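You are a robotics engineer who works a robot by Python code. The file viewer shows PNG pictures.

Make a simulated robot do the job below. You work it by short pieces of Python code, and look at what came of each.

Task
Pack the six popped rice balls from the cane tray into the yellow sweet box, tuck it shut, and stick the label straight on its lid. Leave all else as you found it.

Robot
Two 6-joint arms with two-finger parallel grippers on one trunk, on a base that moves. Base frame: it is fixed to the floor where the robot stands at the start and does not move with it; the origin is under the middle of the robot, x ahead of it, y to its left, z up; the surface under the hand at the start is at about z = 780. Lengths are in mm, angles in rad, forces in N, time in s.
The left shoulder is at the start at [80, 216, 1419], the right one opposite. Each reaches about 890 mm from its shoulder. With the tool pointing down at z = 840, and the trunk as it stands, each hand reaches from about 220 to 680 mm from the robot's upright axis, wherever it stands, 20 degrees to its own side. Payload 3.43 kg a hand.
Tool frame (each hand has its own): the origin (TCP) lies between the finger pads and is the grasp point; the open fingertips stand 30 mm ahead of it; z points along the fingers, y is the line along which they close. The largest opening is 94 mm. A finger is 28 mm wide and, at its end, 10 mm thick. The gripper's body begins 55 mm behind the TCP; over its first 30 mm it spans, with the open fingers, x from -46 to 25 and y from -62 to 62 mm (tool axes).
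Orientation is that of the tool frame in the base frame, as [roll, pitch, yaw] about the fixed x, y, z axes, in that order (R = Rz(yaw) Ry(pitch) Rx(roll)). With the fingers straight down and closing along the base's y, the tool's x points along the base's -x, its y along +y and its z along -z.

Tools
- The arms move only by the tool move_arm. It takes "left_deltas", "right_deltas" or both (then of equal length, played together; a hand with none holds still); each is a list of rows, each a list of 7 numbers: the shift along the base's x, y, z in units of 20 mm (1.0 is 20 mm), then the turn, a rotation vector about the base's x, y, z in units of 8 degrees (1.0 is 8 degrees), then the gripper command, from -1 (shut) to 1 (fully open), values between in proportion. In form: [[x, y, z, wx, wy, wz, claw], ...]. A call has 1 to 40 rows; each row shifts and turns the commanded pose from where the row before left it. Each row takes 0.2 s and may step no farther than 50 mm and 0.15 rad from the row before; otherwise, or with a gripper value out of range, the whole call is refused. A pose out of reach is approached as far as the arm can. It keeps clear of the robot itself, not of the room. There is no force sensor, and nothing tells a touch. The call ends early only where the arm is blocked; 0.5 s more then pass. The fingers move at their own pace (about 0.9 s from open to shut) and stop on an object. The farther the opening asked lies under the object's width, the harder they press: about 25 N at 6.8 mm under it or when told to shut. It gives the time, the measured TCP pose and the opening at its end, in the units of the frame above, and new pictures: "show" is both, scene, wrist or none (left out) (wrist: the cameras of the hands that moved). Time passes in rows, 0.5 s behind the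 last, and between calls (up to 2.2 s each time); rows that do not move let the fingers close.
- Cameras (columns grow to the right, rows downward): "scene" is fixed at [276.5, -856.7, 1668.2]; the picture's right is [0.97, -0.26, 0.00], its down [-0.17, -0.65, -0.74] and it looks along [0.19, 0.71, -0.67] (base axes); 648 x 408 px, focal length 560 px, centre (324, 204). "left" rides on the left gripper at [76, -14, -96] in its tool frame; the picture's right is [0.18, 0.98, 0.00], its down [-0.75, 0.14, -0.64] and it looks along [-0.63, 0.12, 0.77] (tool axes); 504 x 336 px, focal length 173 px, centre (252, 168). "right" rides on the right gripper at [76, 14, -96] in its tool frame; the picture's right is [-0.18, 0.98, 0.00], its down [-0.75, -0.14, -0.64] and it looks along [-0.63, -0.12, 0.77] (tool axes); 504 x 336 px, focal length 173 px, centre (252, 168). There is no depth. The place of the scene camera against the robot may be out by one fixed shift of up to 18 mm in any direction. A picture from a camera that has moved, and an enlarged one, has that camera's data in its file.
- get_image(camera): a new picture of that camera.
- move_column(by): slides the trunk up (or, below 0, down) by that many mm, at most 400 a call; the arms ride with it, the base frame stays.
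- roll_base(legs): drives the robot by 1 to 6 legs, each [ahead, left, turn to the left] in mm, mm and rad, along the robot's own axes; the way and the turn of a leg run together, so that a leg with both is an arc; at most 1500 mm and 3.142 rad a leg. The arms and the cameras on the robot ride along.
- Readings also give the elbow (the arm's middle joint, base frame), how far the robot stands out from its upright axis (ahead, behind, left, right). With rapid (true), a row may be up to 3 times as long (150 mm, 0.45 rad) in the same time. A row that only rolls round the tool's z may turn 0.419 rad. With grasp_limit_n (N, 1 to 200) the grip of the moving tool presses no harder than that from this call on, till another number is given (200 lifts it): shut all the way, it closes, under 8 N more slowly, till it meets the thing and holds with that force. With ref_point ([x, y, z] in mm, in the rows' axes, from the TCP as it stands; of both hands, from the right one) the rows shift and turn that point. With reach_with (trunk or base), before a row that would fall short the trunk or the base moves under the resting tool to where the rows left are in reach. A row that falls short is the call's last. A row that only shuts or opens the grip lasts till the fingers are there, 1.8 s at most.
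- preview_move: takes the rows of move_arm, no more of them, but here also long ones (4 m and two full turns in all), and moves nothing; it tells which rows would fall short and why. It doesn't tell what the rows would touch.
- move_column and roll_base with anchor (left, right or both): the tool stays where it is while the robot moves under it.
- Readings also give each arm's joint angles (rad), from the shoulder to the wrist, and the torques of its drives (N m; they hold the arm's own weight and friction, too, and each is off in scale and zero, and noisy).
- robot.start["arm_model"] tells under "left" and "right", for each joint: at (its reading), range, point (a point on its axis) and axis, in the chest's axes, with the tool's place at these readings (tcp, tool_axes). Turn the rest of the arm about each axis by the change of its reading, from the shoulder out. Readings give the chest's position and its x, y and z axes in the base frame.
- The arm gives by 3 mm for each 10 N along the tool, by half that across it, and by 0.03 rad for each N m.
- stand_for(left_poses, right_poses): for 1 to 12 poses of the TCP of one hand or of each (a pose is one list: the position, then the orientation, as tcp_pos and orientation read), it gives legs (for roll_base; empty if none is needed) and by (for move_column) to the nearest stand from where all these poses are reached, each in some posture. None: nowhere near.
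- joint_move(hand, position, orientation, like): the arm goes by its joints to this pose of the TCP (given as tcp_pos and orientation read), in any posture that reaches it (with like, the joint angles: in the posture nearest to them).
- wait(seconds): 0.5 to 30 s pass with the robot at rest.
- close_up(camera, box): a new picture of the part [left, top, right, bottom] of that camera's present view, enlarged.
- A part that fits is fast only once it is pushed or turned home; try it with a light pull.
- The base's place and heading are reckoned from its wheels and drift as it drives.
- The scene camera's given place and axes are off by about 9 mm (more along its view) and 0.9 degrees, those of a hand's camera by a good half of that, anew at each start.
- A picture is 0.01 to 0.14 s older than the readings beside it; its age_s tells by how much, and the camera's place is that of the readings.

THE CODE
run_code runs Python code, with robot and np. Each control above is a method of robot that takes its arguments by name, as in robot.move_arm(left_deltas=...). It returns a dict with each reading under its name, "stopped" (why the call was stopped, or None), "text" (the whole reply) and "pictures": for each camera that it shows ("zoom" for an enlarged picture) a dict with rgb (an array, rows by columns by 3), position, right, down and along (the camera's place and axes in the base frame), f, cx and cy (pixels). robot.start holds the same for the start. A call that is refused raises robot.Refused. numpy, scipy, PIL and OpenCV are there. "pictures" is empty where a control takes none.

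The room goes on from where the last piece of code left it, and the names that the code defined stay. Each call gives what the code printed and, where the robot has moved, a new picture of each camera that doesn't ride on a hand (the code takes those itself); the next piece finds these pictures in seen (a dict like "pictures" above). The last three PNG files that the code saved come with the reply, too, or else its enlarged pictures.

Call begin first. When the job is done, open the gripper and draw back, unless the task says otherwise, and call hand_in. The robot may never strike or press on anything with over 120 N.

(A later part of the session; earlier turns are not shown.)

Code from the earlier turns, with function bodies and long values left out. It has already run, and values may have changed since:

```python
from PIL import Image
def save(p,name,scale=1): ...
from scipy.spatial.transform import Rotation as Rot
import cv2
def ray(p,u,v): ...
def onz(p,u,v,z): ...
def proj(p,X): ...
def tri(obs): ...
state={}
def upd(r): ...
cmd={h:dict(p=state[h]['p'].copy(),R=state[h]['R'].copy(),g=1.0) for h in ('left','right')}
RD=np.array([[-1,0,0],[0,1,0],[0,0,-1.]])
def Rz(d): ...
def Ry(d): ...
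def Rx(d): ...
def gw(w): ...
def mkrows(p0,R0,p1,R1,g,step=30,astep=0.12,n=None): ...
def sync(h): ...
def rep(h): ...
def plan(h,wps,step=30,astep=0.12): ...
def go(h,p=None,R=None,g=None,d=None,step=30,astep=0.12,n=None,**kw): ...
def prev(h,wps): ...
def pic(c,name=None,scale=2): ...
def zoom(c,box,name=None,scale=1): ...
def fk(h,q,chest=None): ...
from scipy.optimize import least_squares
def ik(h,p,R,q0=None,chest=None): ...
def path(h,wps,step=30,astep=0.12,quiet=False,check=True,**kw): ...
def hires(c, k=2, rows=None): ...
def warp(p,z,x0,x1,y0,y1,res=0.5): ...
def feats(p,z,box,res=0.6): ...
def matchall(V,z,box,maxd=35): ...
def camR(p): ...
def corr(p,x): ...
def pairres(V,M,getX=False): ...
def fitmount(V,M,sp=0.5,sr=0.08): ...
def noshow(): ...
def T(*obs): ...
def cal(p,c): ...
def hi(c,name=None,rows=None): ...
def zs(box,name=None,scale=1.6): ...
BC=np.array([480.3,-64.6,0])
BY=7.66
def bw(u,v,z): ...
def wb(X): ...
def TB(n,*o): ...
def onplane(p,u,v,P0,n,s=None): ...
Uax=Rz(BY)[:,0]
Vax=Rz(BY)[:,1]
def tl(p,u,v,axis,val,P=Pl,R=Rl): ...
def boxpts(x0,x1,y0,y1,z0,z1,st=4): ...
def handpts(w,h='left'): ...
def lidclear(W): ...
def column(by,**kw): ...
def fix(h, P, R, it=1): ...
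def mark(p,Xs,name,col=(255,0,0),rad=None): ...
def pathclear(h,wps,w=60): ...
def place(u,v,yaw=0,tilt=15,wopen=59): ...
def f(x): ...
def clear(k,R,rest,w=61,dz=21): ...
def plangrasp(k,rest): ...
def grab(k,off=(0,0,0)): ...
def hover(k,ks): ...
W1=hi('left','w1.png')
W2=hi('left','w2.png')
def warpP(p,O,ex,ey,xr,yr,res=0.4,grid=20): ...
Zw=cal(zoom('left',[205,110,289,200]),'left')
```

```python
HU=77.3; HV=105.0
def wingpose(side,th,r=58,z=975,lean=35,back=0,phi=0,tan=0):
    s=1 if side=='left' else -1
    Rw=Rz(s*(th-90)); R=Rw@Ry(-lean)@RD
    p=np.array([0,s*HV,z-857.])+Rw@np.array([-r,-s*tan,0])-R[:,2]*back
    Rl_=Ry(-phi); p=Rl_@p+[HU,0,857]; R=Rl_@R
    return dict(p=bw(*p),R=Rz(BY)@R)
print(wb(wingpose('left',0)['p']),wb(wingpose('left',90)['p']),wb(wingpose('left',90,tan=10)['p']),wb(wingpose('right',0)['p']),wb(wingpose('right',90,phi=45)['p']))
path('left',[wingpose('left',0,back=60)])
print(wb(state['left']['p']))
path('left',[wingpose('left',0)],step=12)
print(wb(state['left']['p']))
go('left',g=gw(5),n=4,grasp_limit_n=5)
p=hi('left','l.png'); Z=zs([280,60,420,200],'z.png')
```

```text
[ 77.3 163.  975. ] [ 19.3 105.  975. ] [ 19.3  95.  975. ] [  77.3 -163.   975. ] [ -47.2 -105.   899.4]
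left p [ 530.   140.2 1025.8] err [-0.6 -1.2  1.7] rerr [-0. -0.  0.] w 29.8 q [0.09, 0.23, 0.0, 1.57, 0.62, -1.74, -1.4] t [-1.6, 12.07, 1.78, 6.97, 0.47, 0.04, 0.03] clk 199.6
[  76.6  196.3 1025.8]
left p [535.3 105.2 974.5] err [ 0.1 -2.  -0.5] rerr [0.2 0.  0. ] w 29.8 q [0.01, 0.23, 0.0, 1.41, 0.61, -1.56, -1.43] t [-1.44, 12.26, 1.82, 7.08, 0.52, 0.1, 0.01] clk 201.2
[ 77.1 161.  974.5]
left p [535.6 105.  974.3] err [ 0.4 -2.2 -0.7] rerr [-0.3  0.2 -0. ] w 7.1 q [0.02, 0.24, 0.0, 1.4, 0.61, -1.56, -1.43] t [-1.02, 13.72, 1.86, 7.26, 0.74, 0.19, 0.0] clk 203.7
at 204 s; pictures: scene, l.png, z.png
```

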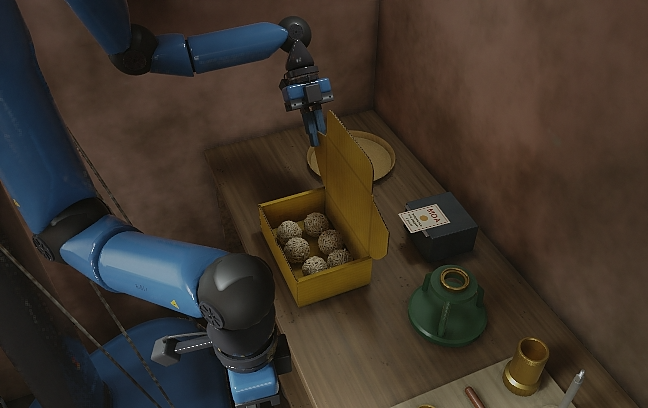

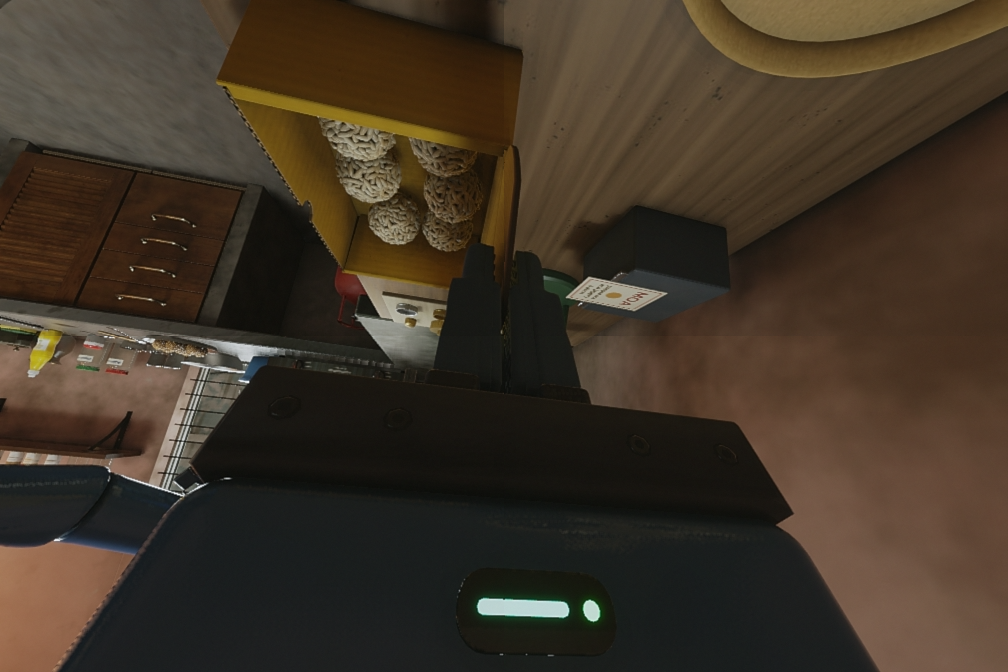

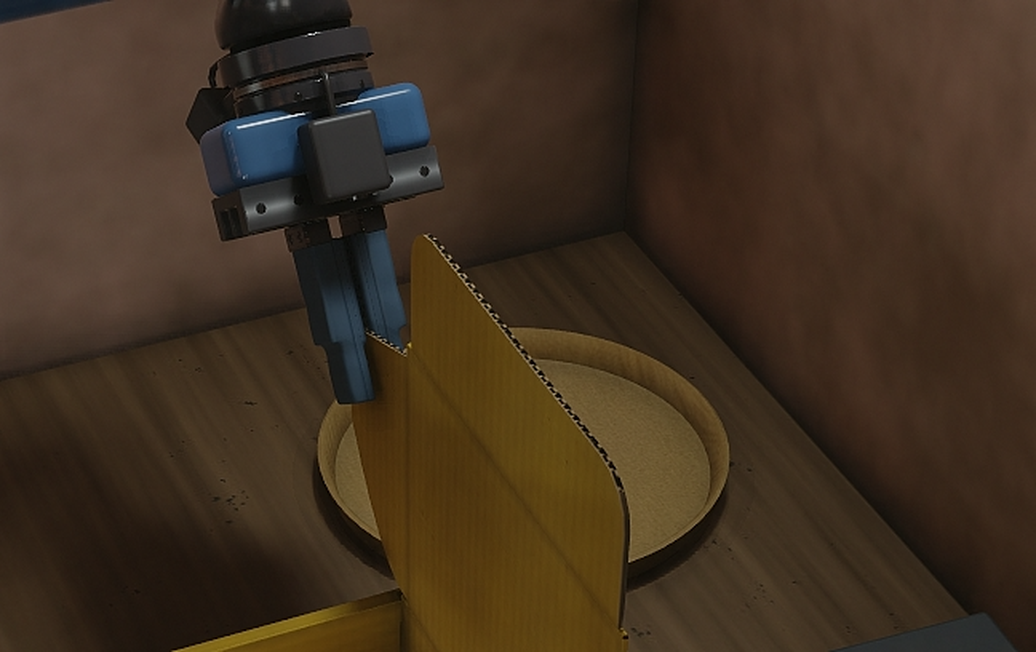

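```python
cmd['left']['p']+=np.array([0,-1.7,0])
go('left',n=2)
path('left',[wingpose('left',t) for t in range(5,51,5)])
p=hi('left','l.png'); Z=zs([250,60,420,320],'z.png')
```

```text
left p [535.7 105.  974.4] err [ 0.5 -0.5 -0.6] rerr [-0.3  0.2 -0. ] w 7.1 q [0.02, 0.24, 0.0, 1.4, 0.61, -1.56, -1.43] t [-0.92, 13.5, 1.77, 7.18, 0.74, 0.18, 0.0] clk 204.2
left p [492.5  80.5 976.6] err [-1.4 -0.3  1.6] rerr [-0.3 -0.5 -0. ] w 7.5 q [-0.22, -0.1, 0.0, 1.8, 0.22, -1.13, -0.38] t [-1.08, 7.36, 1.9, 7.44, 0.26, 0.82, 0.11] clk 206.6
at 207 s; pictures: scene, l.png, z.png
```

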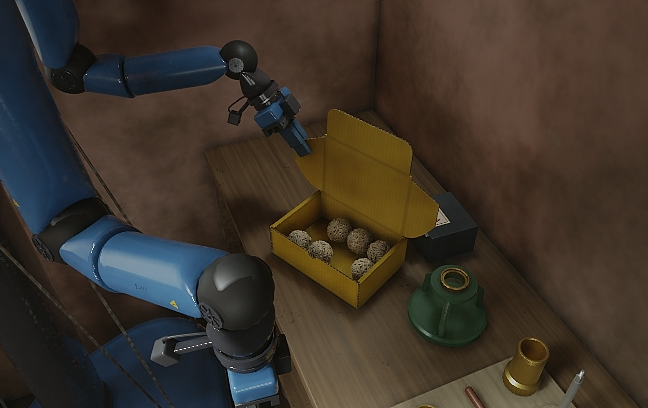

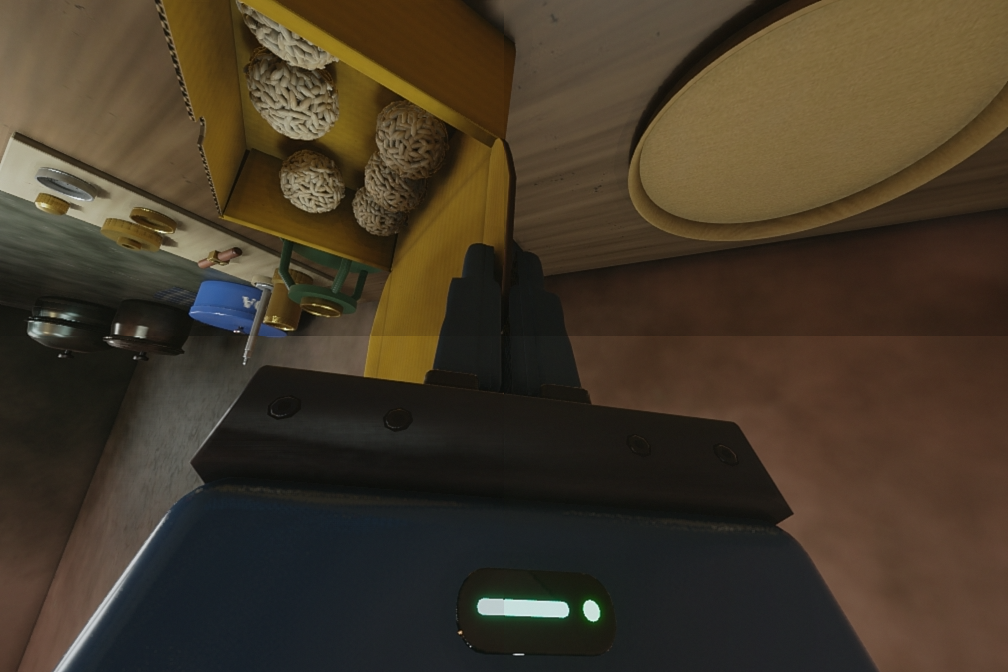

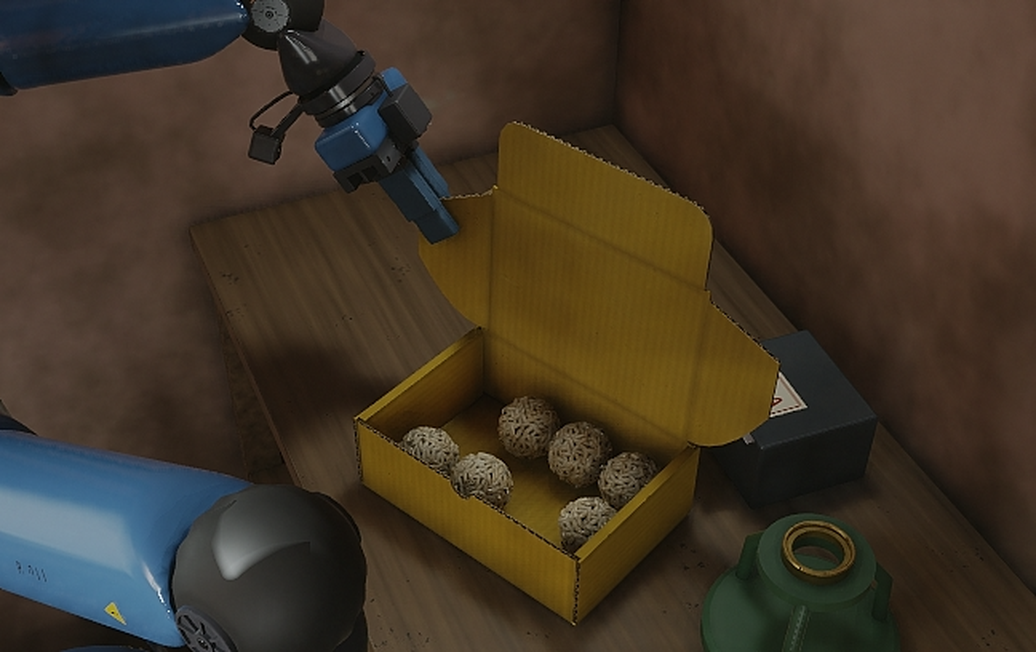

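```python
def boxfit(obs):
    # obs: (pic,u,v,(U,V,Z))
    def f(x):
        r=[]
        for p,u,v,X in obs:
            s={504:2,1008:1,648:1.6}[p['rgb'].shape[1]]
            W=np.r_[x[:2],0]+Rz(x[2])@np.array(X,float); r+=list((proj(p,W)-[u/s,v/s])/p['f']*np.linalg.norm(W-p['position']))
        return r
    s=least_squares(f,[BC[0],BC[1],BY]); print('box',np.round(s.x,2).tolist(),'res',s.fun); return s.x
FLt,FRt,BRt,BLt=(-77,116.5,858),(-77,-116.5,858),(77.5,-116.5,858),(77.5,116.5,858)
FLb,FRb,BRb,BLb=(-77,116.5,782),(-77,-116.5,782),(77.5,-116.5,782),(77.5,116.5,782)
x=boxfit([(Z,354,418,FLt),(Z,578,560,FRt),(Z,576,626,FRb),(Z,700,447,BRt),(p,515,42,BLb)])
for n,X in dict(BR=BRt,wing=(77,-171,925),hinge=(77.3,105,900)).items(): print(n,np.r_[x[:2],0]+Rz(x[2])@X)
print(bw(77.3,105,900))
Zl=zs([385,180,493,270],'z.png')
```

```text
box [527.18, -84.48, 33.82] res [ 0.5  0.   0.8  1.3 -0.3 -0.8 -1.2  0.1  0.2  0.1]
BR [ 656.4 -138.1  858. ]
wing [ 686.3 -183.7  925. ]
hinge [532.9  45.8 900. ]
[542.9  49.8 900. ]
at 207 s; pictures: z.png
```

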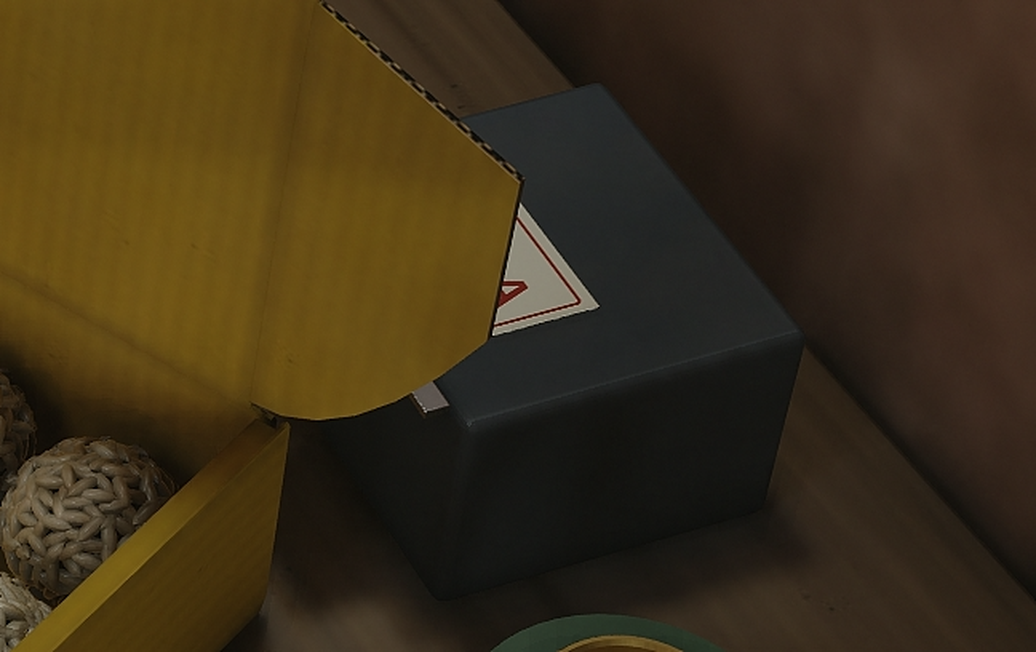

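```python
BC0=BC.copy(); BY0=BY
go('left',g=gw(60),n=5,grasp_limit_n=25)
go('left',d=-cmd['left']['R'][:,2]*65,step=15)
p=hi('left','l.png'); Z=zs([250,60,420,320],'z.png')
```

```text
left p [492.5  80.1 975.4] err [-1.4 -0.7  0.4] rerr [-0.4 -0.5  0.1] w 59.9 q [-0.22, -0.1, 0.0, 1.8, 0.22, -1.12, -0.37] t [-1.19, 7.3, 1.8, 7.43, 0.16, 0.71, -0.02] clk 208.5
left p [ 461.5  101.7 1028.5] err [-0.9  1.   0.3] rerr [-0.4 -0.5  0.1] w 59.9 q [-0.18, -0.18, 0.0, 2.05, 0.23, -1.29, -0.38] t [-1.05, 5.99, 1.8, 7.03, 0.21, 0.79, -0.04] clk 209.9
at 210 s; pictures: scene, l.png, z.png
```

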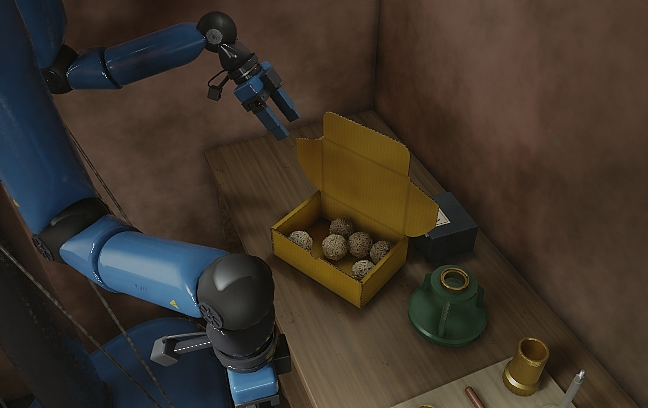

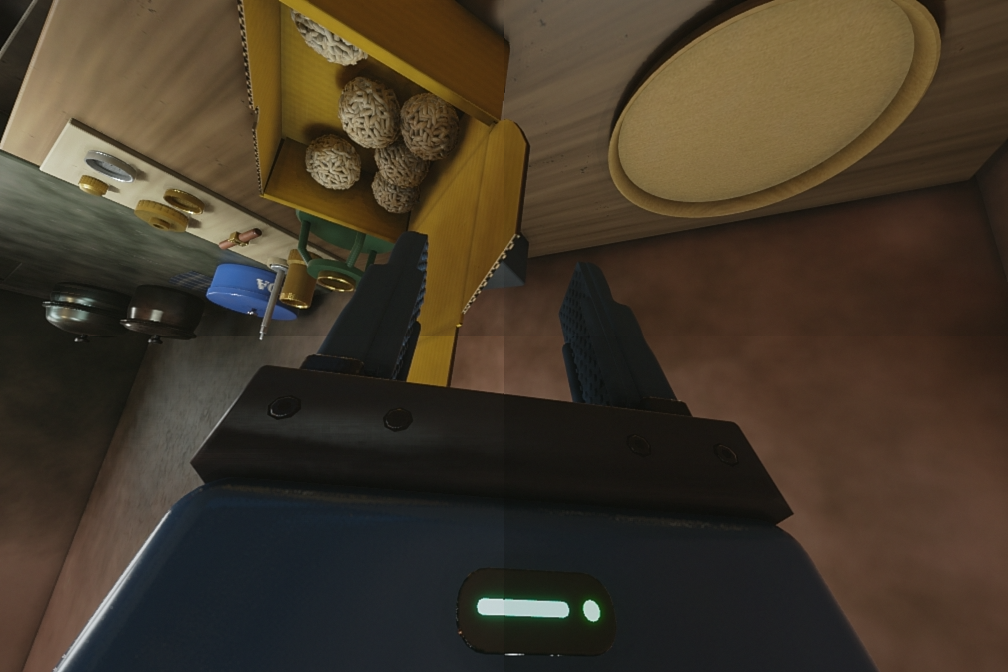

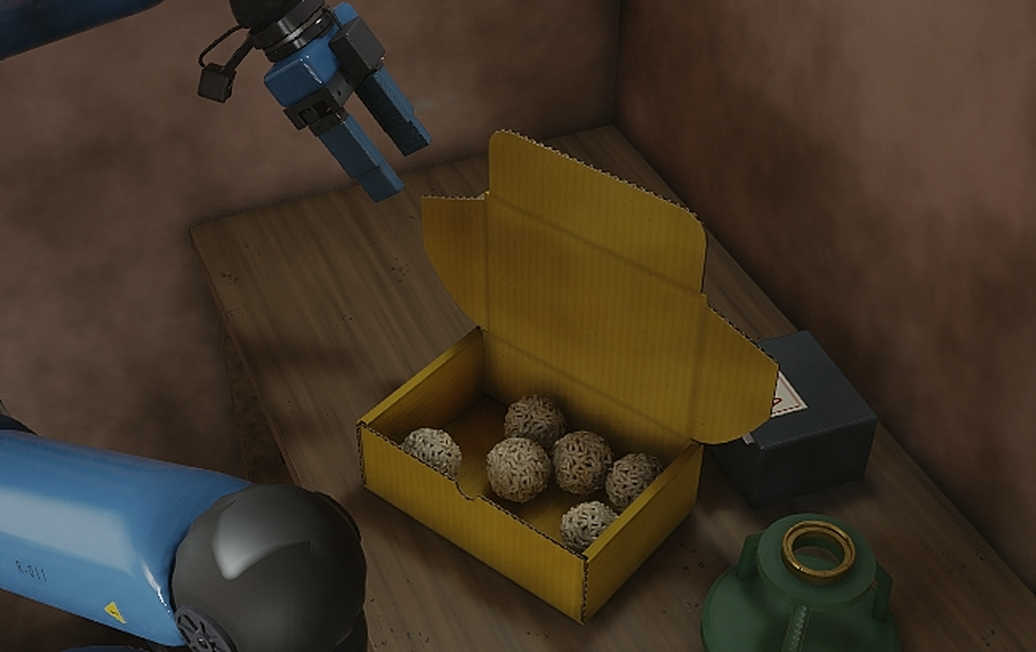

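```python
LL=149.5
def mpt(x,part,a,b=None,c=None):
    # x: cx,cy,yaw,phi,thL,thR,psi ; parts: 'box'(U,V,Z) 'lid'(V,s) 'L'/'R'(r,s) 'flap'(V,t)
    if part=='box': P=np.array([a,b,c],float)
    else:
        if part=='lid': q=np.array([0,a,b],float)
        elif part=='L': t=np.radians(x[4]); q=np.array([-a*np.sin(t),HV+a*np.cos(t),b])
        elif part=='R': t=np.radians(x[5]); q=np.array([-a*np.sin(t),-HV-a*np.cos(t),b])
        else: t=np.radians(x[6]); q=np.array([-b*np.sin(t),a,LL+b*np.cos(t)])
        P=Ry(-x[3])@q+[HU,0,857]
    return np.r_[x[:2],0]+Rz(x[2])@P
WO=[(0,2),(10,3),(20,7),(30,15),(42,28),(54,46),(65,65),(65,119),(0,143)]
def wire(x):
    S=[[('box',*c) for c in (FLt,FRt,BRt,BLt,FLt,FLb,FRb,BRb,BRt)],[('box',*FRt),('box',*FRb)],[('box',-74,107,858),('box',75,107,858)],[('box',-74,-107,858),('box',75,-107,858)],
       [('lid',HV,0),('lid',HV,LL),('lid',-HV,LL),('lid',-HV,0)],[('L',*w) for w in WO],[('R',*w) for w in WO],
       [('flap',*w) for w in [(100,0),(100,48),(94,61),(80,67.5),(-80,67.5),(-94,61),(-100,48),(-100,0)]]]
    return [[mpt(x,*a) for a in s] for s in S]
def over(p,x,name,scale=None):
    scale=scale or {504:2,1008:1,648:1.6}[p['rgb'].shape[1]]
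    im=np.asarray(Image.fromarray(np.asarray(p['rgb'])).resize((int(p['rgb'].shape[1]*scale),int(p['rgb'].shape[0]*scale)),Image.LANCZOS)).copy()
    for s in wire(x):
        for a,b in zip(s[:-1],s[1:]):
            if min((a-p['position'])@p['along'],(b-p['position'])@p['along'])<10: continue
            cv2.line(im,tuple((proj(p,a)*scale).round().astype(int).tolist()),tuple((proj(p,b)*scale).round().astype(int).tolist()),(0,255,255),1)
    Image.fromarray(im).save(name)
MX=np.array([527,-84,33,0,0,0,0.])
def mfit(obs,free=range(7)):
    global MX
    free=list(free)
    def f(y):
        x=MX.copy(); x[free]=y; r=[]
        for p,u,v,a in obs:
            s={504:2,1008:1,648:1.6}[p['rgb'].shape[1]]; W=mpt(x,*a)
            r+=list((proj(p,W)-[u/s,v/s])/p['f']*np.linalg.norm(W-p['position']))
        return np.r_[r,(y-MX[free])*0.002]
    s=least_squares(f,MX[free]); MX=MX.copy(); MX[free]=s.x; print('cx,cy,yaw,phi,thL,thR,psi',MX,'res',s.fun[:-len(free)]); return MX
B_=lambda c:('box',*c)
mfit([(Z,357,423,B_(FLt)),(Z,585,559,B_(FRt)),(Z,583,624,B_(FRb)),(Z,703,445,B_(BRt)),(p,509,42,B_(BLb)),(Z,422,197,('L',65,119)),(p,518,235,('L',65,119)),(Z,489,192,('lid',HV,LL)),(Z,704,294,('lid',-HV,LL)),(Z,779,364,('R',65,119)),(Z,503,130,('flap',82,67)),(p,459,324,('lid',HV,LL))])
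over(Z,MX,'z.png')
```

```text
cx,cy,yaw,phi,thL,thR,psi [529.4 -85.4  35.2   0.3   4.9  -0.6   2.8] res [-0.2 -1.5  1.2  1.5 -0.2  0.2 -1.1 -0.4  0.5 -0.4  0.2 -0.8 -0.4 -0.4
 -2.8 -0.4  1.9  1.7 -0.  -0.   1.5  2.   1.4 -0.2]
at 210 s; pictures: z.png
```

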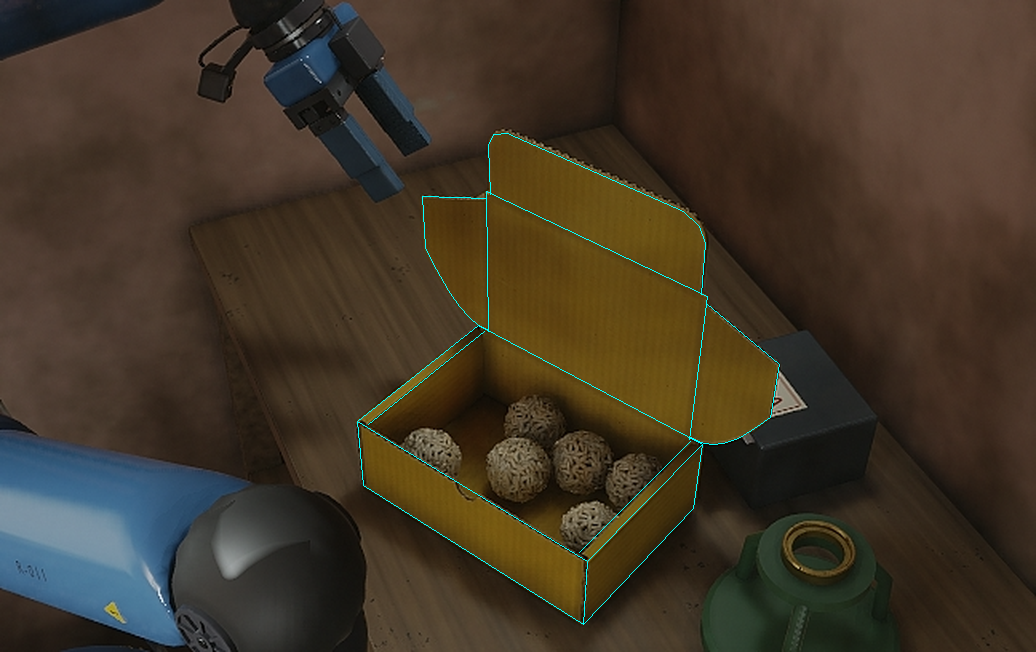

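```python
def setbox():
    global BC,BY,Uax,Vax
    BC=np.array([MX[0],MX[1],0]); BY=MX[2]; Uax=Rz(BY)[:,0]; Vax=Rz(BY)[:,1]
setbox()
for uv in [(587,527),(635,482),(582,462),(518,469),(534,424),(431,458)]: print(wb(onz(Z,uv[0]/1.6,uv[1]/1.6,809.5)))
go('left',p=[440,200,1030],R=Ry(-20)@RD)
Rg=Rz(BY)@Ry(-10)@RD
Pg=bw(-20,-111.7,872)
print(Pg, ik('right',Pg,Rg,chest=[0,0,1502]))
path('right',[dict(p=[420,-400,1000]),dict(p=Pg+[0,0,60],R=Rg,g=gw(28))])
print(wb(state['right']['p']))
p=hi('right'); over(p,MX,'r.png')
```

```text
[-15.  -73.4 809.5]
[ 49.3 -75.1 809.5]
[ 40.1 -27.5 809.5]
[  0.    9.2 809.5]
[ 50.3  31.6 809.5]
[-36.1  74.  809.5]
left p [ 439.8  200.6 1030.1] err [-0.2  0.6  0.1] rerr [-0.2 -0.2  0.1] w 59.9 q [-0.05, -0.15, 0.0, 2.11, -0.01, -1.61, 0.05] t [-1.42, 5.3, 1.79, 7.15, -0.21, 0.36, -0.03] clk 211.5
[ 577.4 -188.3  872. ] (array([-0. ,  0.4,  0. ,  1. ,  0.1, -1.2, -0.6]), np.float64(2.292836006514432e-13))
right p [ 577.1 -187.9  932.7] err [-0.3  0.4  0.7] rerr [-0.2  0.3  0.1] w 27.6 q [-0.02, 0.33, 0.0, 1.25, 0.1, -1.44, -0.61] t [0.21, 15.08, -0.08, 5.97, 0.23, 0.21, 0.19] clk 215.3
[ -20.  -111.2  932.7]
at 215 s; pictures: scene, r.png
```

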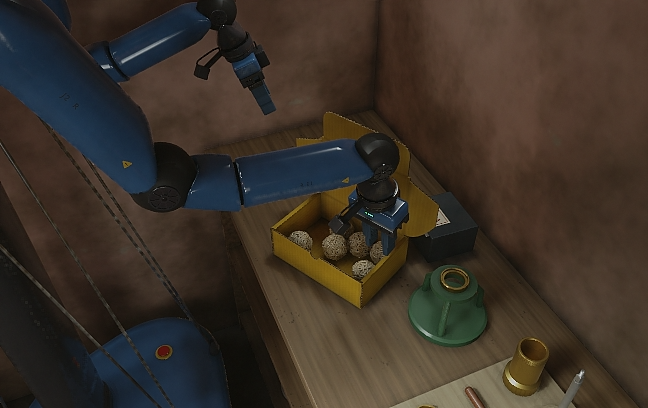

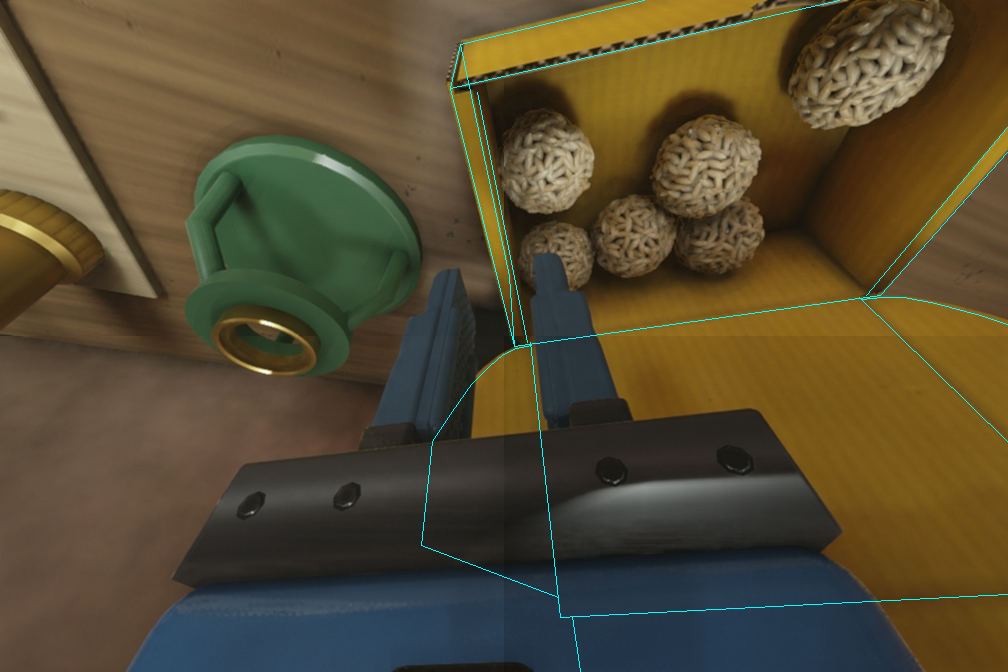

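```python
go('right',p=Pg+[0,0,-1],step=15)
go('right',g=-1,n=1,grasp_limit_n=18); go('right',n=2,quiet=True)
def movebox(h,to,n=16):
    P0=cmd[h]['p'].copy(); R0=cmd[h]['R'].copy(); pl=wb(P0); wps=[]
    for t in np.linspace(0,1,n+1)[1:]:
        t=t*t*(3-2*t); c=BC[:2]+(np.array(to[:2])-BC[:2])*t; y=BY+(to[2]-BY)*t
        wps.append(dict(p=np.r_[c,0]+Rz(y)@pl,R=Rz(y-BY)@R0,n=1))
    path(h,wps); MX[:3]=to; setbox()
movebox('right',[BC0[0],BC0[1],BY0],24)
p=hi('right'); over(p,MX,'r.png'); Z=zs([250,60,420,320]); over(Z,MX,'z.png')
```

```text
right p [ 578.5 -187.6  872.4] err [1.1 0.7 1.4] rerr [-0.1  0.3  0.2] w 27.6 q [-0.02, 0.37, 0.0, 0.99, 0.1, -1.22, -0.63] t [-0.59, 15.98, -0.17, 4.88, 0.05, 0.23, 0.22] clk 216.8
right p [ 578.9 -186.6  871.4] err [1.5 1.7 0.4] rerr [-0.2  0.2  0. ] w 8.9 q [-0.02, 0.37, 0.0, 0.99, 0.1, -1.22, -0.63] t [-0.32, 17.1, -0.04, 5.38, 0.07, 0.26, 0.18] clk 218.7
right p [ 476.8 -178.2  872.3] err [ 1.4 -0.2  1.3] rerr [0.2 0.1 0.3] w 8.9 q [-0.09, 0.04, 0.0, 1.44, 0.01, -1.31, -0.05] t [-0.19, 9.99, -0.07, 6.02, 0.07, 0.29, 0.16] clk 224.2
at 224 s; pictures: scene, r.png, z.png
```

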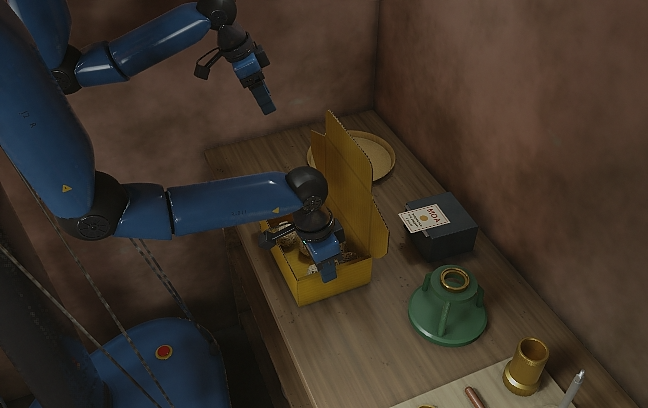

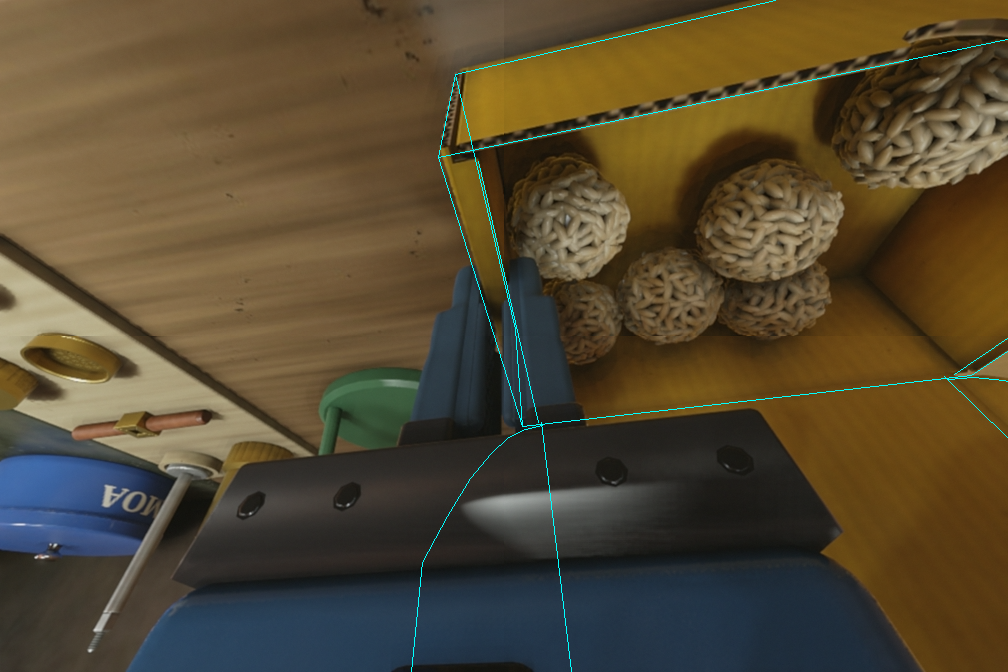

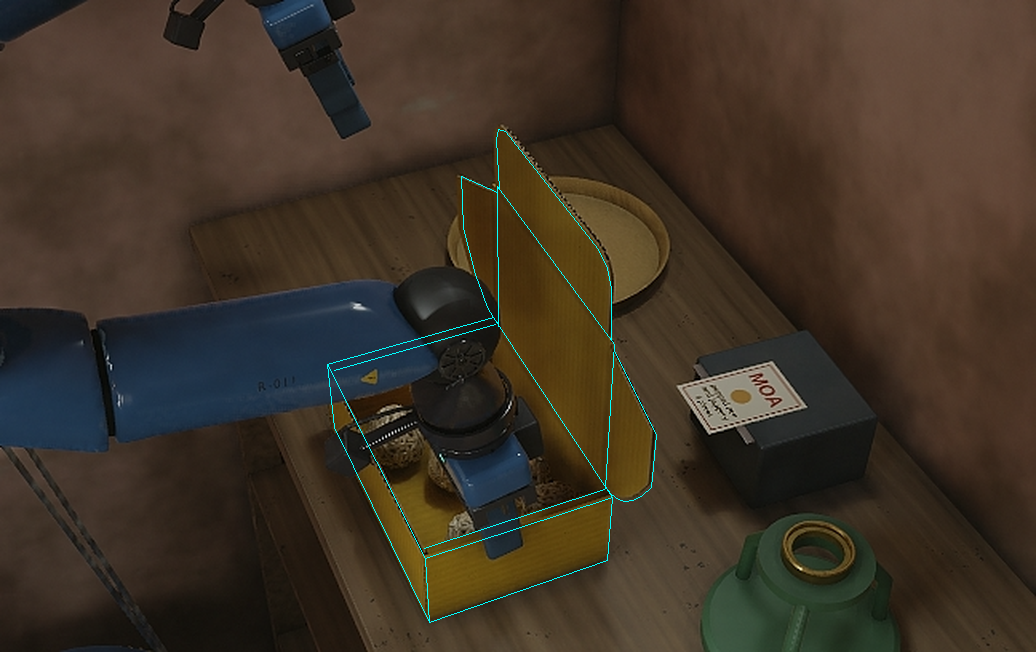

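```python
go('right',g=-1,n=2,grasp_limit_n=25)
go('left',**wingpose('left',5,back=70),g=gw(28))
e=cmd['left']['p']-state['left']['p']; cmd['left']['p']=cmd['left']['p']-e*0.8
path('left',[wingpose('left',5)],step=14)
go('left',g=gw(4),n=4,grasp_limit_n=25)
path('left',[wingpose('left',t) for t in range(10,61,5)])
p=hi('left'); MX[4]=60; over(p,MX,'l.png'); Z=zs([250,60,420,320]); over(Z,MX,'z.png')
```

```text
right p [ 476.8 -178.2  872.2] err [ 1.4 -0.2  1.2] rerr [0.2 0.1 0.3] w 8.9 q [-0.09, 0.04, 0.0, 1.44, 0.01, -1.31, -0.05] t [-0.25, 10.08, -0.2, 5.86, 0.02, 0.26, 0.17] clk 224.7
left p [ 523.4  146.2 1034.2] err [2.  0.7 1.9] rerr [-0.2  0.  -0. ] w 27.7 q [0.11, 0.18, 0.0, 1.66, 0.62, -1.73, -1.32] t [-1.03, 11.4, 1.79, 7.12, 0.48, 0.3, 0.02] clk 227.7
left p [529.6 106.3 974. ] err [-0.6 -0.1 -1. ] rerr [-0.1  0.   0.1] w 27.7 q [0.01, 0.19, 0.0, 1.47, 0.6, -1.52, -1.35] t [-1.06, 11.92, 1.81, 7.24, 0.57, 0.18, 0.0] clk 229.3
left p [529.8 106.5 974.3] err [-0.4  0.1 -0.7] rerr [-0.1 -0.1  0.1] w 6.7 q [0.01, 0.19, 0.0, 1.47, 0.6, -1.52, -1.35] t [-1.19, 11.34, 1.85, 6.77, 0.46, 0.19, 0.02] clk 230.9
left p [487.5  71.7 975.6] err [-1.8 -0.1  0.6] rerr [-0.1 -0.5 -0. ] w 6.7 q [-0.32, -0.12, 0.0, 1.82, 0.04, -1.09, -0.08] t [-1.29, 7.66, 1.74, 7.31, 0.27, 0.85, -0.03] clk 233.6
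at 234 s; pictures: scene, l.png, z.png
```

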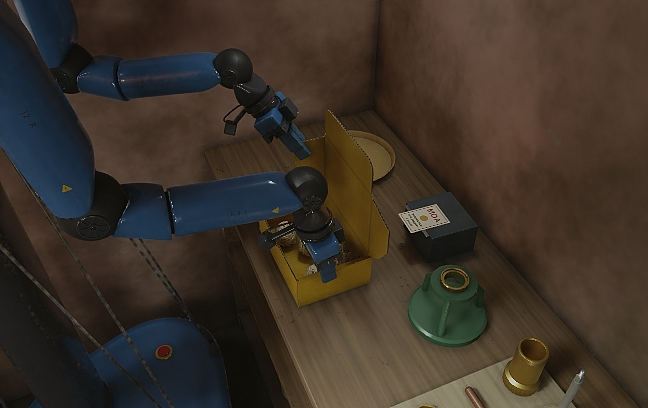

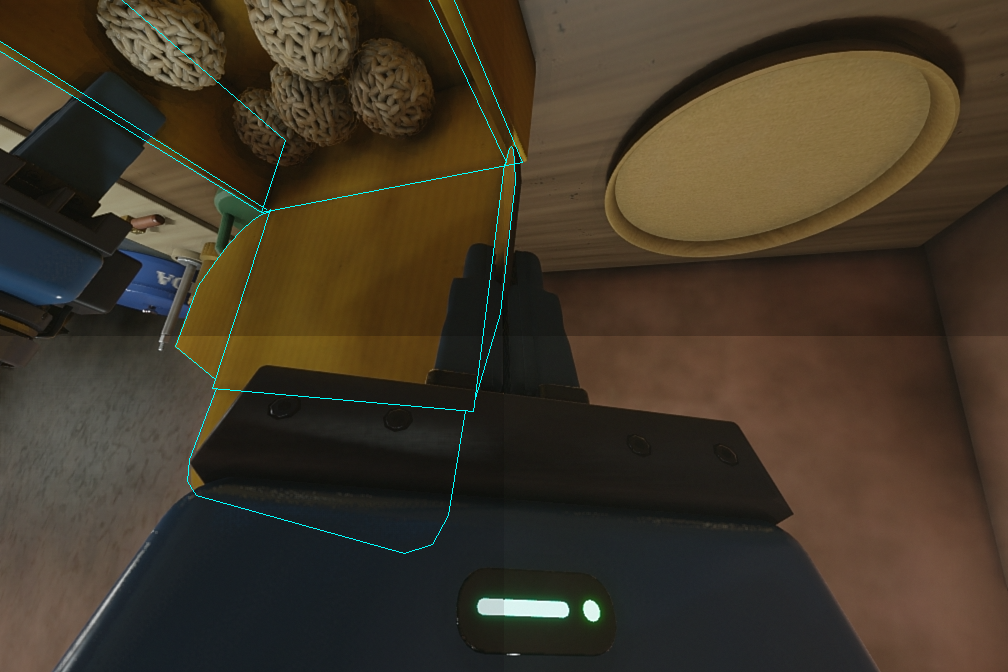

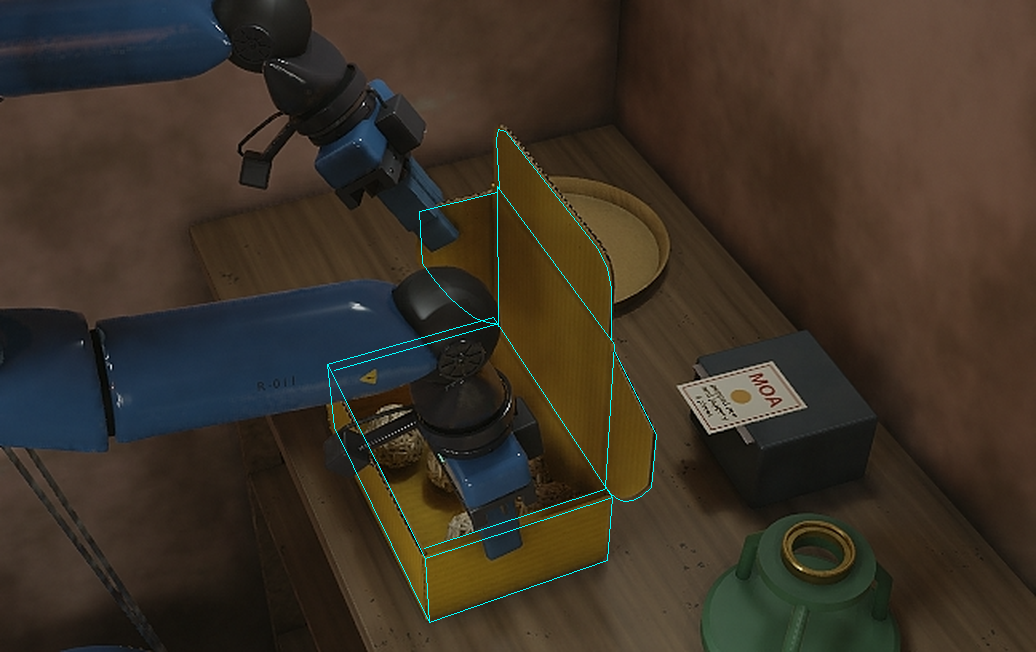

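```python
path('left',[wingpose('left',t) for t in range(65,121,5)])
MX[4]=120; Z=zs([250,60,420,320]); over(Z,MX,'z0.png')
robot.wait(seconds=1)
path('left',[wingpose('left',t) for t in range(115,99,-5)])
go('left',g=gw(40),n=4)
path('left',[wingpose('left',t) for t in range(95,84,-5)])
p=hi('left','l.png'); Z=zs([250,60,420,320],'z.png')
```

```text
left p [495.7  14.1 974.1] err [-1.3 -0.2 -0.9] rerr [ 0.4 -0.6  0.3] w 6.7 q [-0.71, 0.18, 0.0, 1.47, -0.61, -1.52, 1.36] t [-2.75, 12.2, 1.79, 6.92, -0.27, 0.5, 0.0] clk 236.6
left p [484.8  32.  974.1] err [-2.8 -0.2 -0.9] rerr [ 0.1 -0.5 -0.1] w 6.7 q [-0.64, 0.02, 0.0, 1.67, -0.51, -1.33, 0.98] t [-1.96, 9.42, 1.83, 7.43, -0.17, 0.68, -0.13] clk 238.7
left p [485.4  32.4 975. ] err [-2.2  0.2  0. ] rerr [ 0.2 -0.3 -0.1] w 39.4 q [-0.64, 0.03, 0.0, 1.67, -0.5, -1.34, 0.98] t [-1.21, 9.4, 1.8, 7.24, -0.65, 0.45, 0.0] clk 240.2
left p [483.7  47.1 975.1] err [-1.3  0.   0.1] rerr [ 0.2 -0.2 -0.2] w 39.4 q [-0.55, -0.06, 0.0, 1.76, -0.35, -1.2, 0.64] t [-1.11, 7.47, 1.88, 7.43, -0.46, 0.65, -0.02] clk 241.3
at 241 s; pictures: scene, z0.png, l.png, z.png
```

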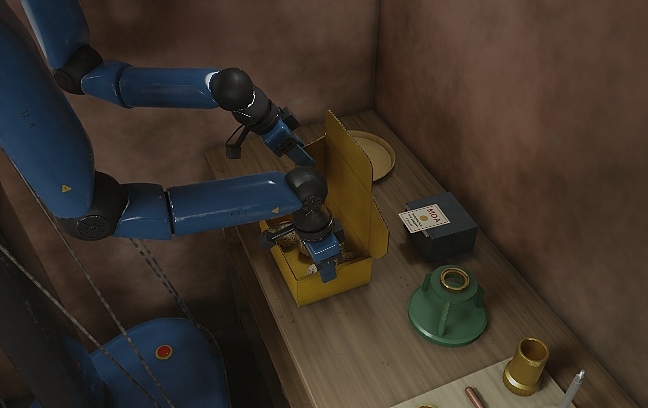

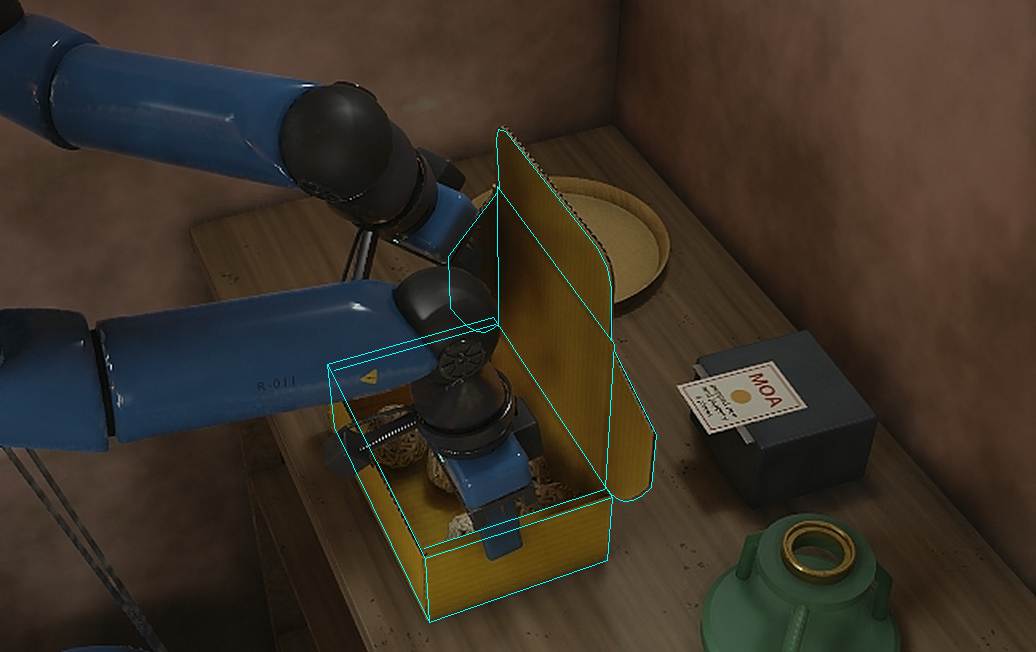

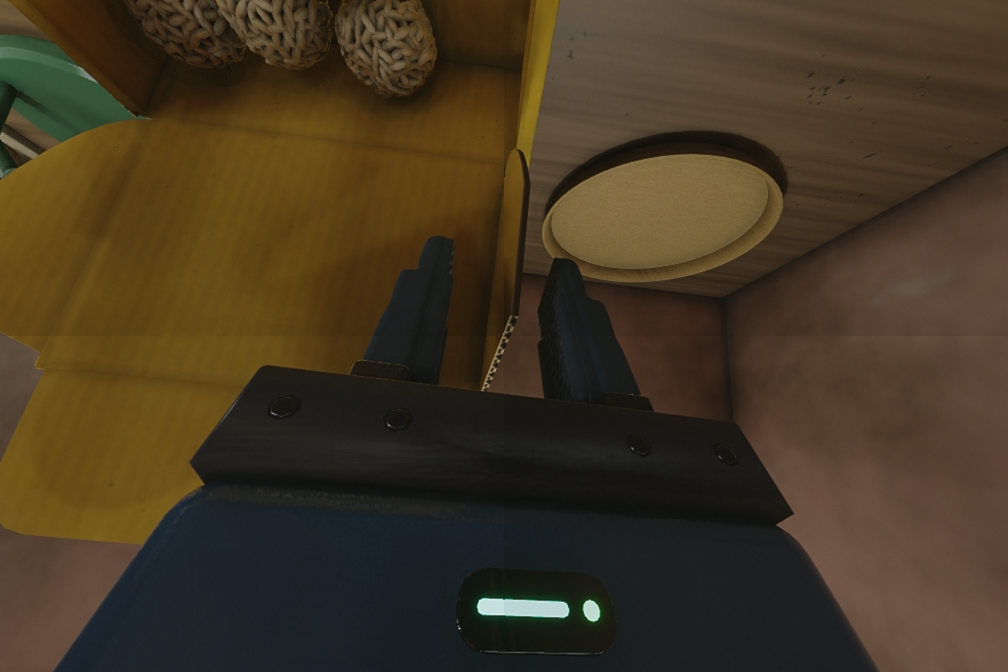

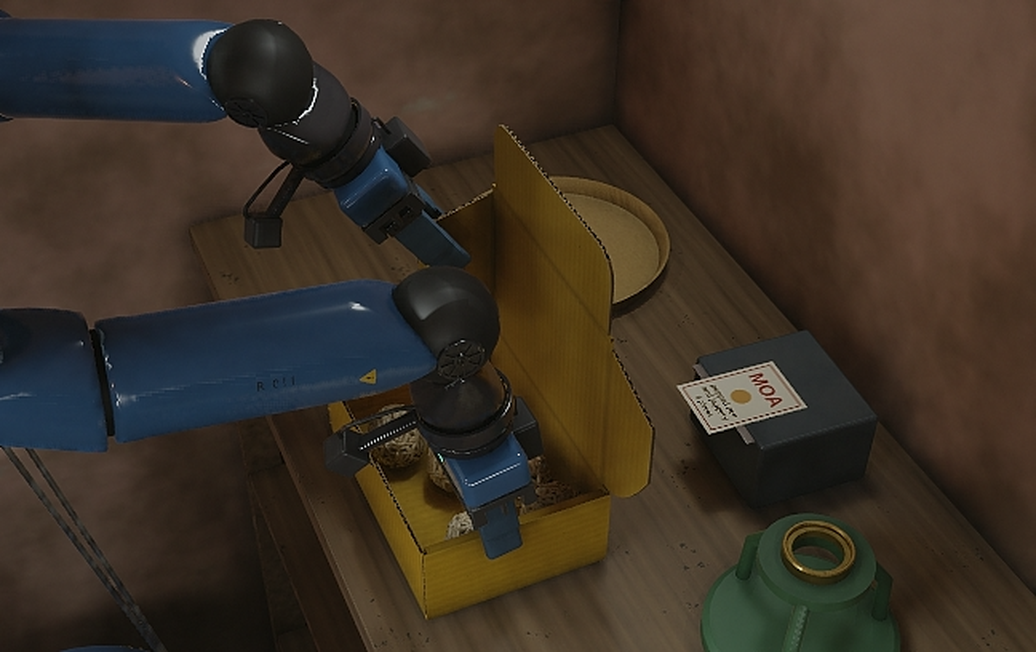

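```python
rep('right'); print(state['r']['robot x, y, heading'],state['r']['chest position'])
mfit([(Z,425,553,B_(FRt)),(Z,427,618,B_(FRb)),(Z,610,494,B_(BRt)),(Z,607,560,B_(BRb)),(p,514,316,('L',65,119)),(p,527,178,('L',65,65)),(Z,494,184,('lid',HV,LL)),(Z,612,338,('lid',-HV,LL)),(Z,655,430,('R',65,119)),(Z,502,125,('flap',82,67)),(p,37,367,('lid',-HV,LL))])
za=zoom('left',[220,60,300,200]); upd(robot.wait(seconds=10)); zb=zoom('left',[220,60,300,200])
Image.fromarray(np.hstack([za['rgb'],zb['rgb']])).save('c.png')
```

```text
right p [ 476.  -178.   872.9] err [ 0.6 -0.   1.9] rerr [0.1 0.1 0.4] w 8.9 q [-0.09, 0.04, 0.0, 1.44, 0.01, -1.31, -0.05] t [-0.3, 10.27, -0.08, 5.89, 0.05, 0.33, 0.15] clk 241.3
[-1.7, 0.0, 0.002] [0.4, 0.2, 1502.0]
cx,cy,yaw,phi,thL,thR,psi [479.9 -61.    7.7   0.6  83.7  -2.    1.4] res [-0.8  1.5  0.5  0.2  0.3 -0.5 -1.1 -2.5  0.1 -1.5 -0.1  1.4  0.1 -0.4
 -0.4  2.  -0.  -0.1  0.6  2.3  0.7 -2.2]
at 251 s; pictures: scene, c.png
```

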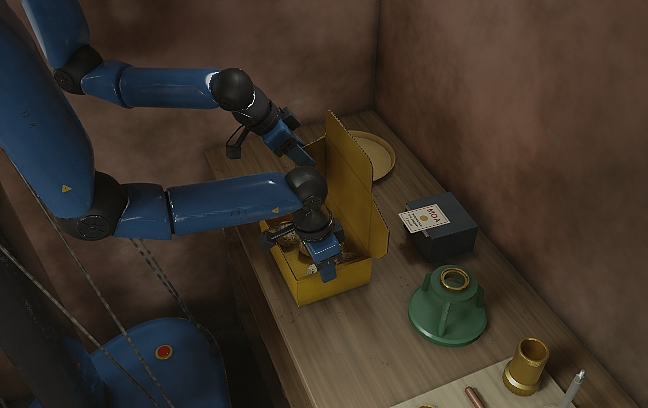

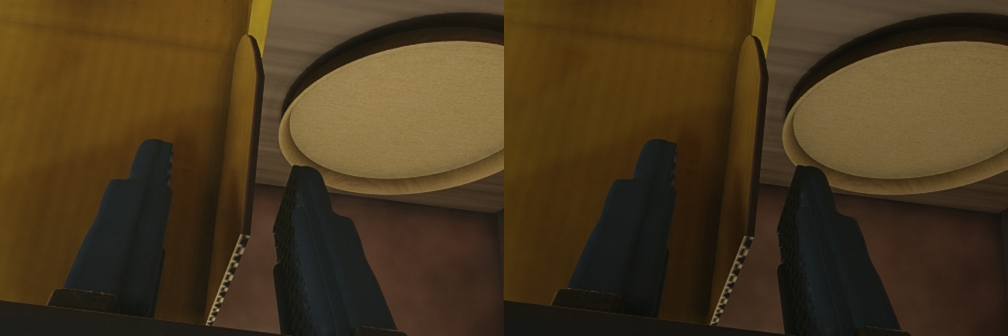

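```python
setbox()
def pose6(w): return [float(a) for a in np.r_[w['p'],Rot.from_matrix(w['R']).as_euler('xyz')]]
def flappose(psi,v=45,t=52,phi=0,tan=0):
    Rf=Ry(-psi); R=Rf@Rz(-90)@RD
    p=np.array([0,v,LL])+Rf@np.array([-tan,0,t]); p=Ry(-phi)@p+[HU,0,857]
    return dict(p=bw(*p),R=Rz(BY)@Ry(-phi)@R)
for psi in (0,30,60,97):
    w=flappose(psi); q,e=ik('left',w['p'],w['R']); print('flap',psi,w['p'],np.round(q,2).tolist(),round(e,1))
for h in('left','right'):
  for phi in (0,25,50):
    w=wingpose(h,92,phi=phi); q,e=ik(h,w['p'],w['R']); print(h,phi,w['p'],np.round(q,2).tolist(),round(e,1),fk(h,q)[2][3])
print(robot.stand_for(left_poses=[pose6(wingpose('left',92,phi=f)) for f in (0,25,50)]+[pose6(wingpose('left',92,phi=50,back=60))],right_poses=[pose6(wingpose('right',92,phi=f)) for f in (0,25,50)]+[pose6(wingpose('right',0)),pose6(wingpose('right',92,phi=50,back=60))])['text'])
print(robot.stand_for(left_poses=[pose6(flappose(f)) for f in (0,30,60,97)]+[pose6(flappose(70,t=100))])['text'])
```

```text
flap 0 [ 550.5   -6.  1058.5] [-0.44, 0.5, 0.0, 1.38, 0.0, -1.88, -0.99] 0.0
flap 30 [ 524.7   -9.5 1051.5] [-0.61, 0.2, 0.0, 1.73, -0.35, -1.52, -0.88] 0.0
flap 60 [ 505.9  -12.1 1032.5] [-0.79, -0.01, 0.0, 1.68, -0.9, -1.08, -0.45] 0.0
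flap 97 [ 499.3  -13.  1000.2] [-0.87, 0.08, 0.0, 1.06, -1.95, -1.12, 0.56] 0.0
left 0 [485.2  43.6 975. ] [-0.59, -0.03, 0.0, 1.73, -0.43, -1.26, 0.8] 0.0 [ 103.   200.6 1138.9]
left 25 [441.2  37.6 939.4] [-0.84, -0.18, 0.0, 1.56, -1.07, -0.98, 1.46] 0.0 [  61.9  236.1 1138.9]
left 50 [416.2  34.2 888.4] [-1.01, -0.01, 0.0, 0.88, -1.77, -1.2, 2.32] 0.0 [  97.7  188.1 1139.3]
right 0 [ 513.  -160.5  975. ] [-0.14, -0.1, 0.0, 1.81, -0.02, -1.09, 0.04] 0.0 [  79.2 -215.6 1138. ]
right 25 [ 468.9 -166.4  939.4] [-0.14, -0.34, 0.0, 1.69, -0.07, -0.3, 0.1] 0.0 [  -6.1 -227.3 1148.5]
right 50 [ 443.9 -169.8  888.4] [-0.14, -0.25, 0.0, 1.11, 0.04, 0.63, -0.0] 0.0 [  27.  -222.8 1141.9]
legs: [[0.0, -150.0, 0.0], [0.0, 0.0, 0.262]]
by: -100.0
legs: [[0.0, -75.0, 0.0]]
by: 0.0
at 251 s; pictures: scene
```

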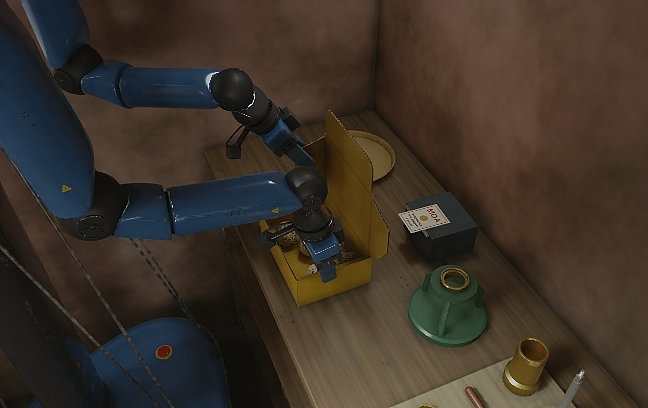

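```python
go('left',**wingpose('left',84),quiet=True); go('left',g=gw(5),n=4,quiet=True)
path('left',[wingpose('left',t) for t in range(80,34,-5)])
path('left',[wingpose('left',t) for t in (40,45,50)],quiet=True)
go('left',g=gw(40),n=4,quiet=True)
path('left',[wingpose('left',t) for t in (55,60,65)],quiet=True)
path('left',[wingpose('left',65,back=60)],step=15)
p=hi('left','l.png'); Z=zs([250,60,420,320],'z.png')
```

```text
left p [502.5  95.5 975.8] err [-0.5 -0.5  0.8] rerr [ 0.1 -0.1 -0.3] w 6.3 q [-0.1, -0.04, 0.0, 1.74, 0.42, -1.25, -0.77] t [0.06, 7.45, 1.84, 6.61, -0.14, 0.33, 0.05] clk 255.8
left p [ 452.9   81.8 1023.7] err [-1.2  0.9 -0.4] rerr [ 0.1 -0.3 -0.2] w 40.5 q [-0.36, -0.21, 0.0, 2.06, -0.04, -1.24, 0.06] t [-0.76, 5.88, 1.85, 7.2, -0.07, 0.83, -0.03] clk 260.3
at 260 s; pictures: scene, l.png, z.png
```

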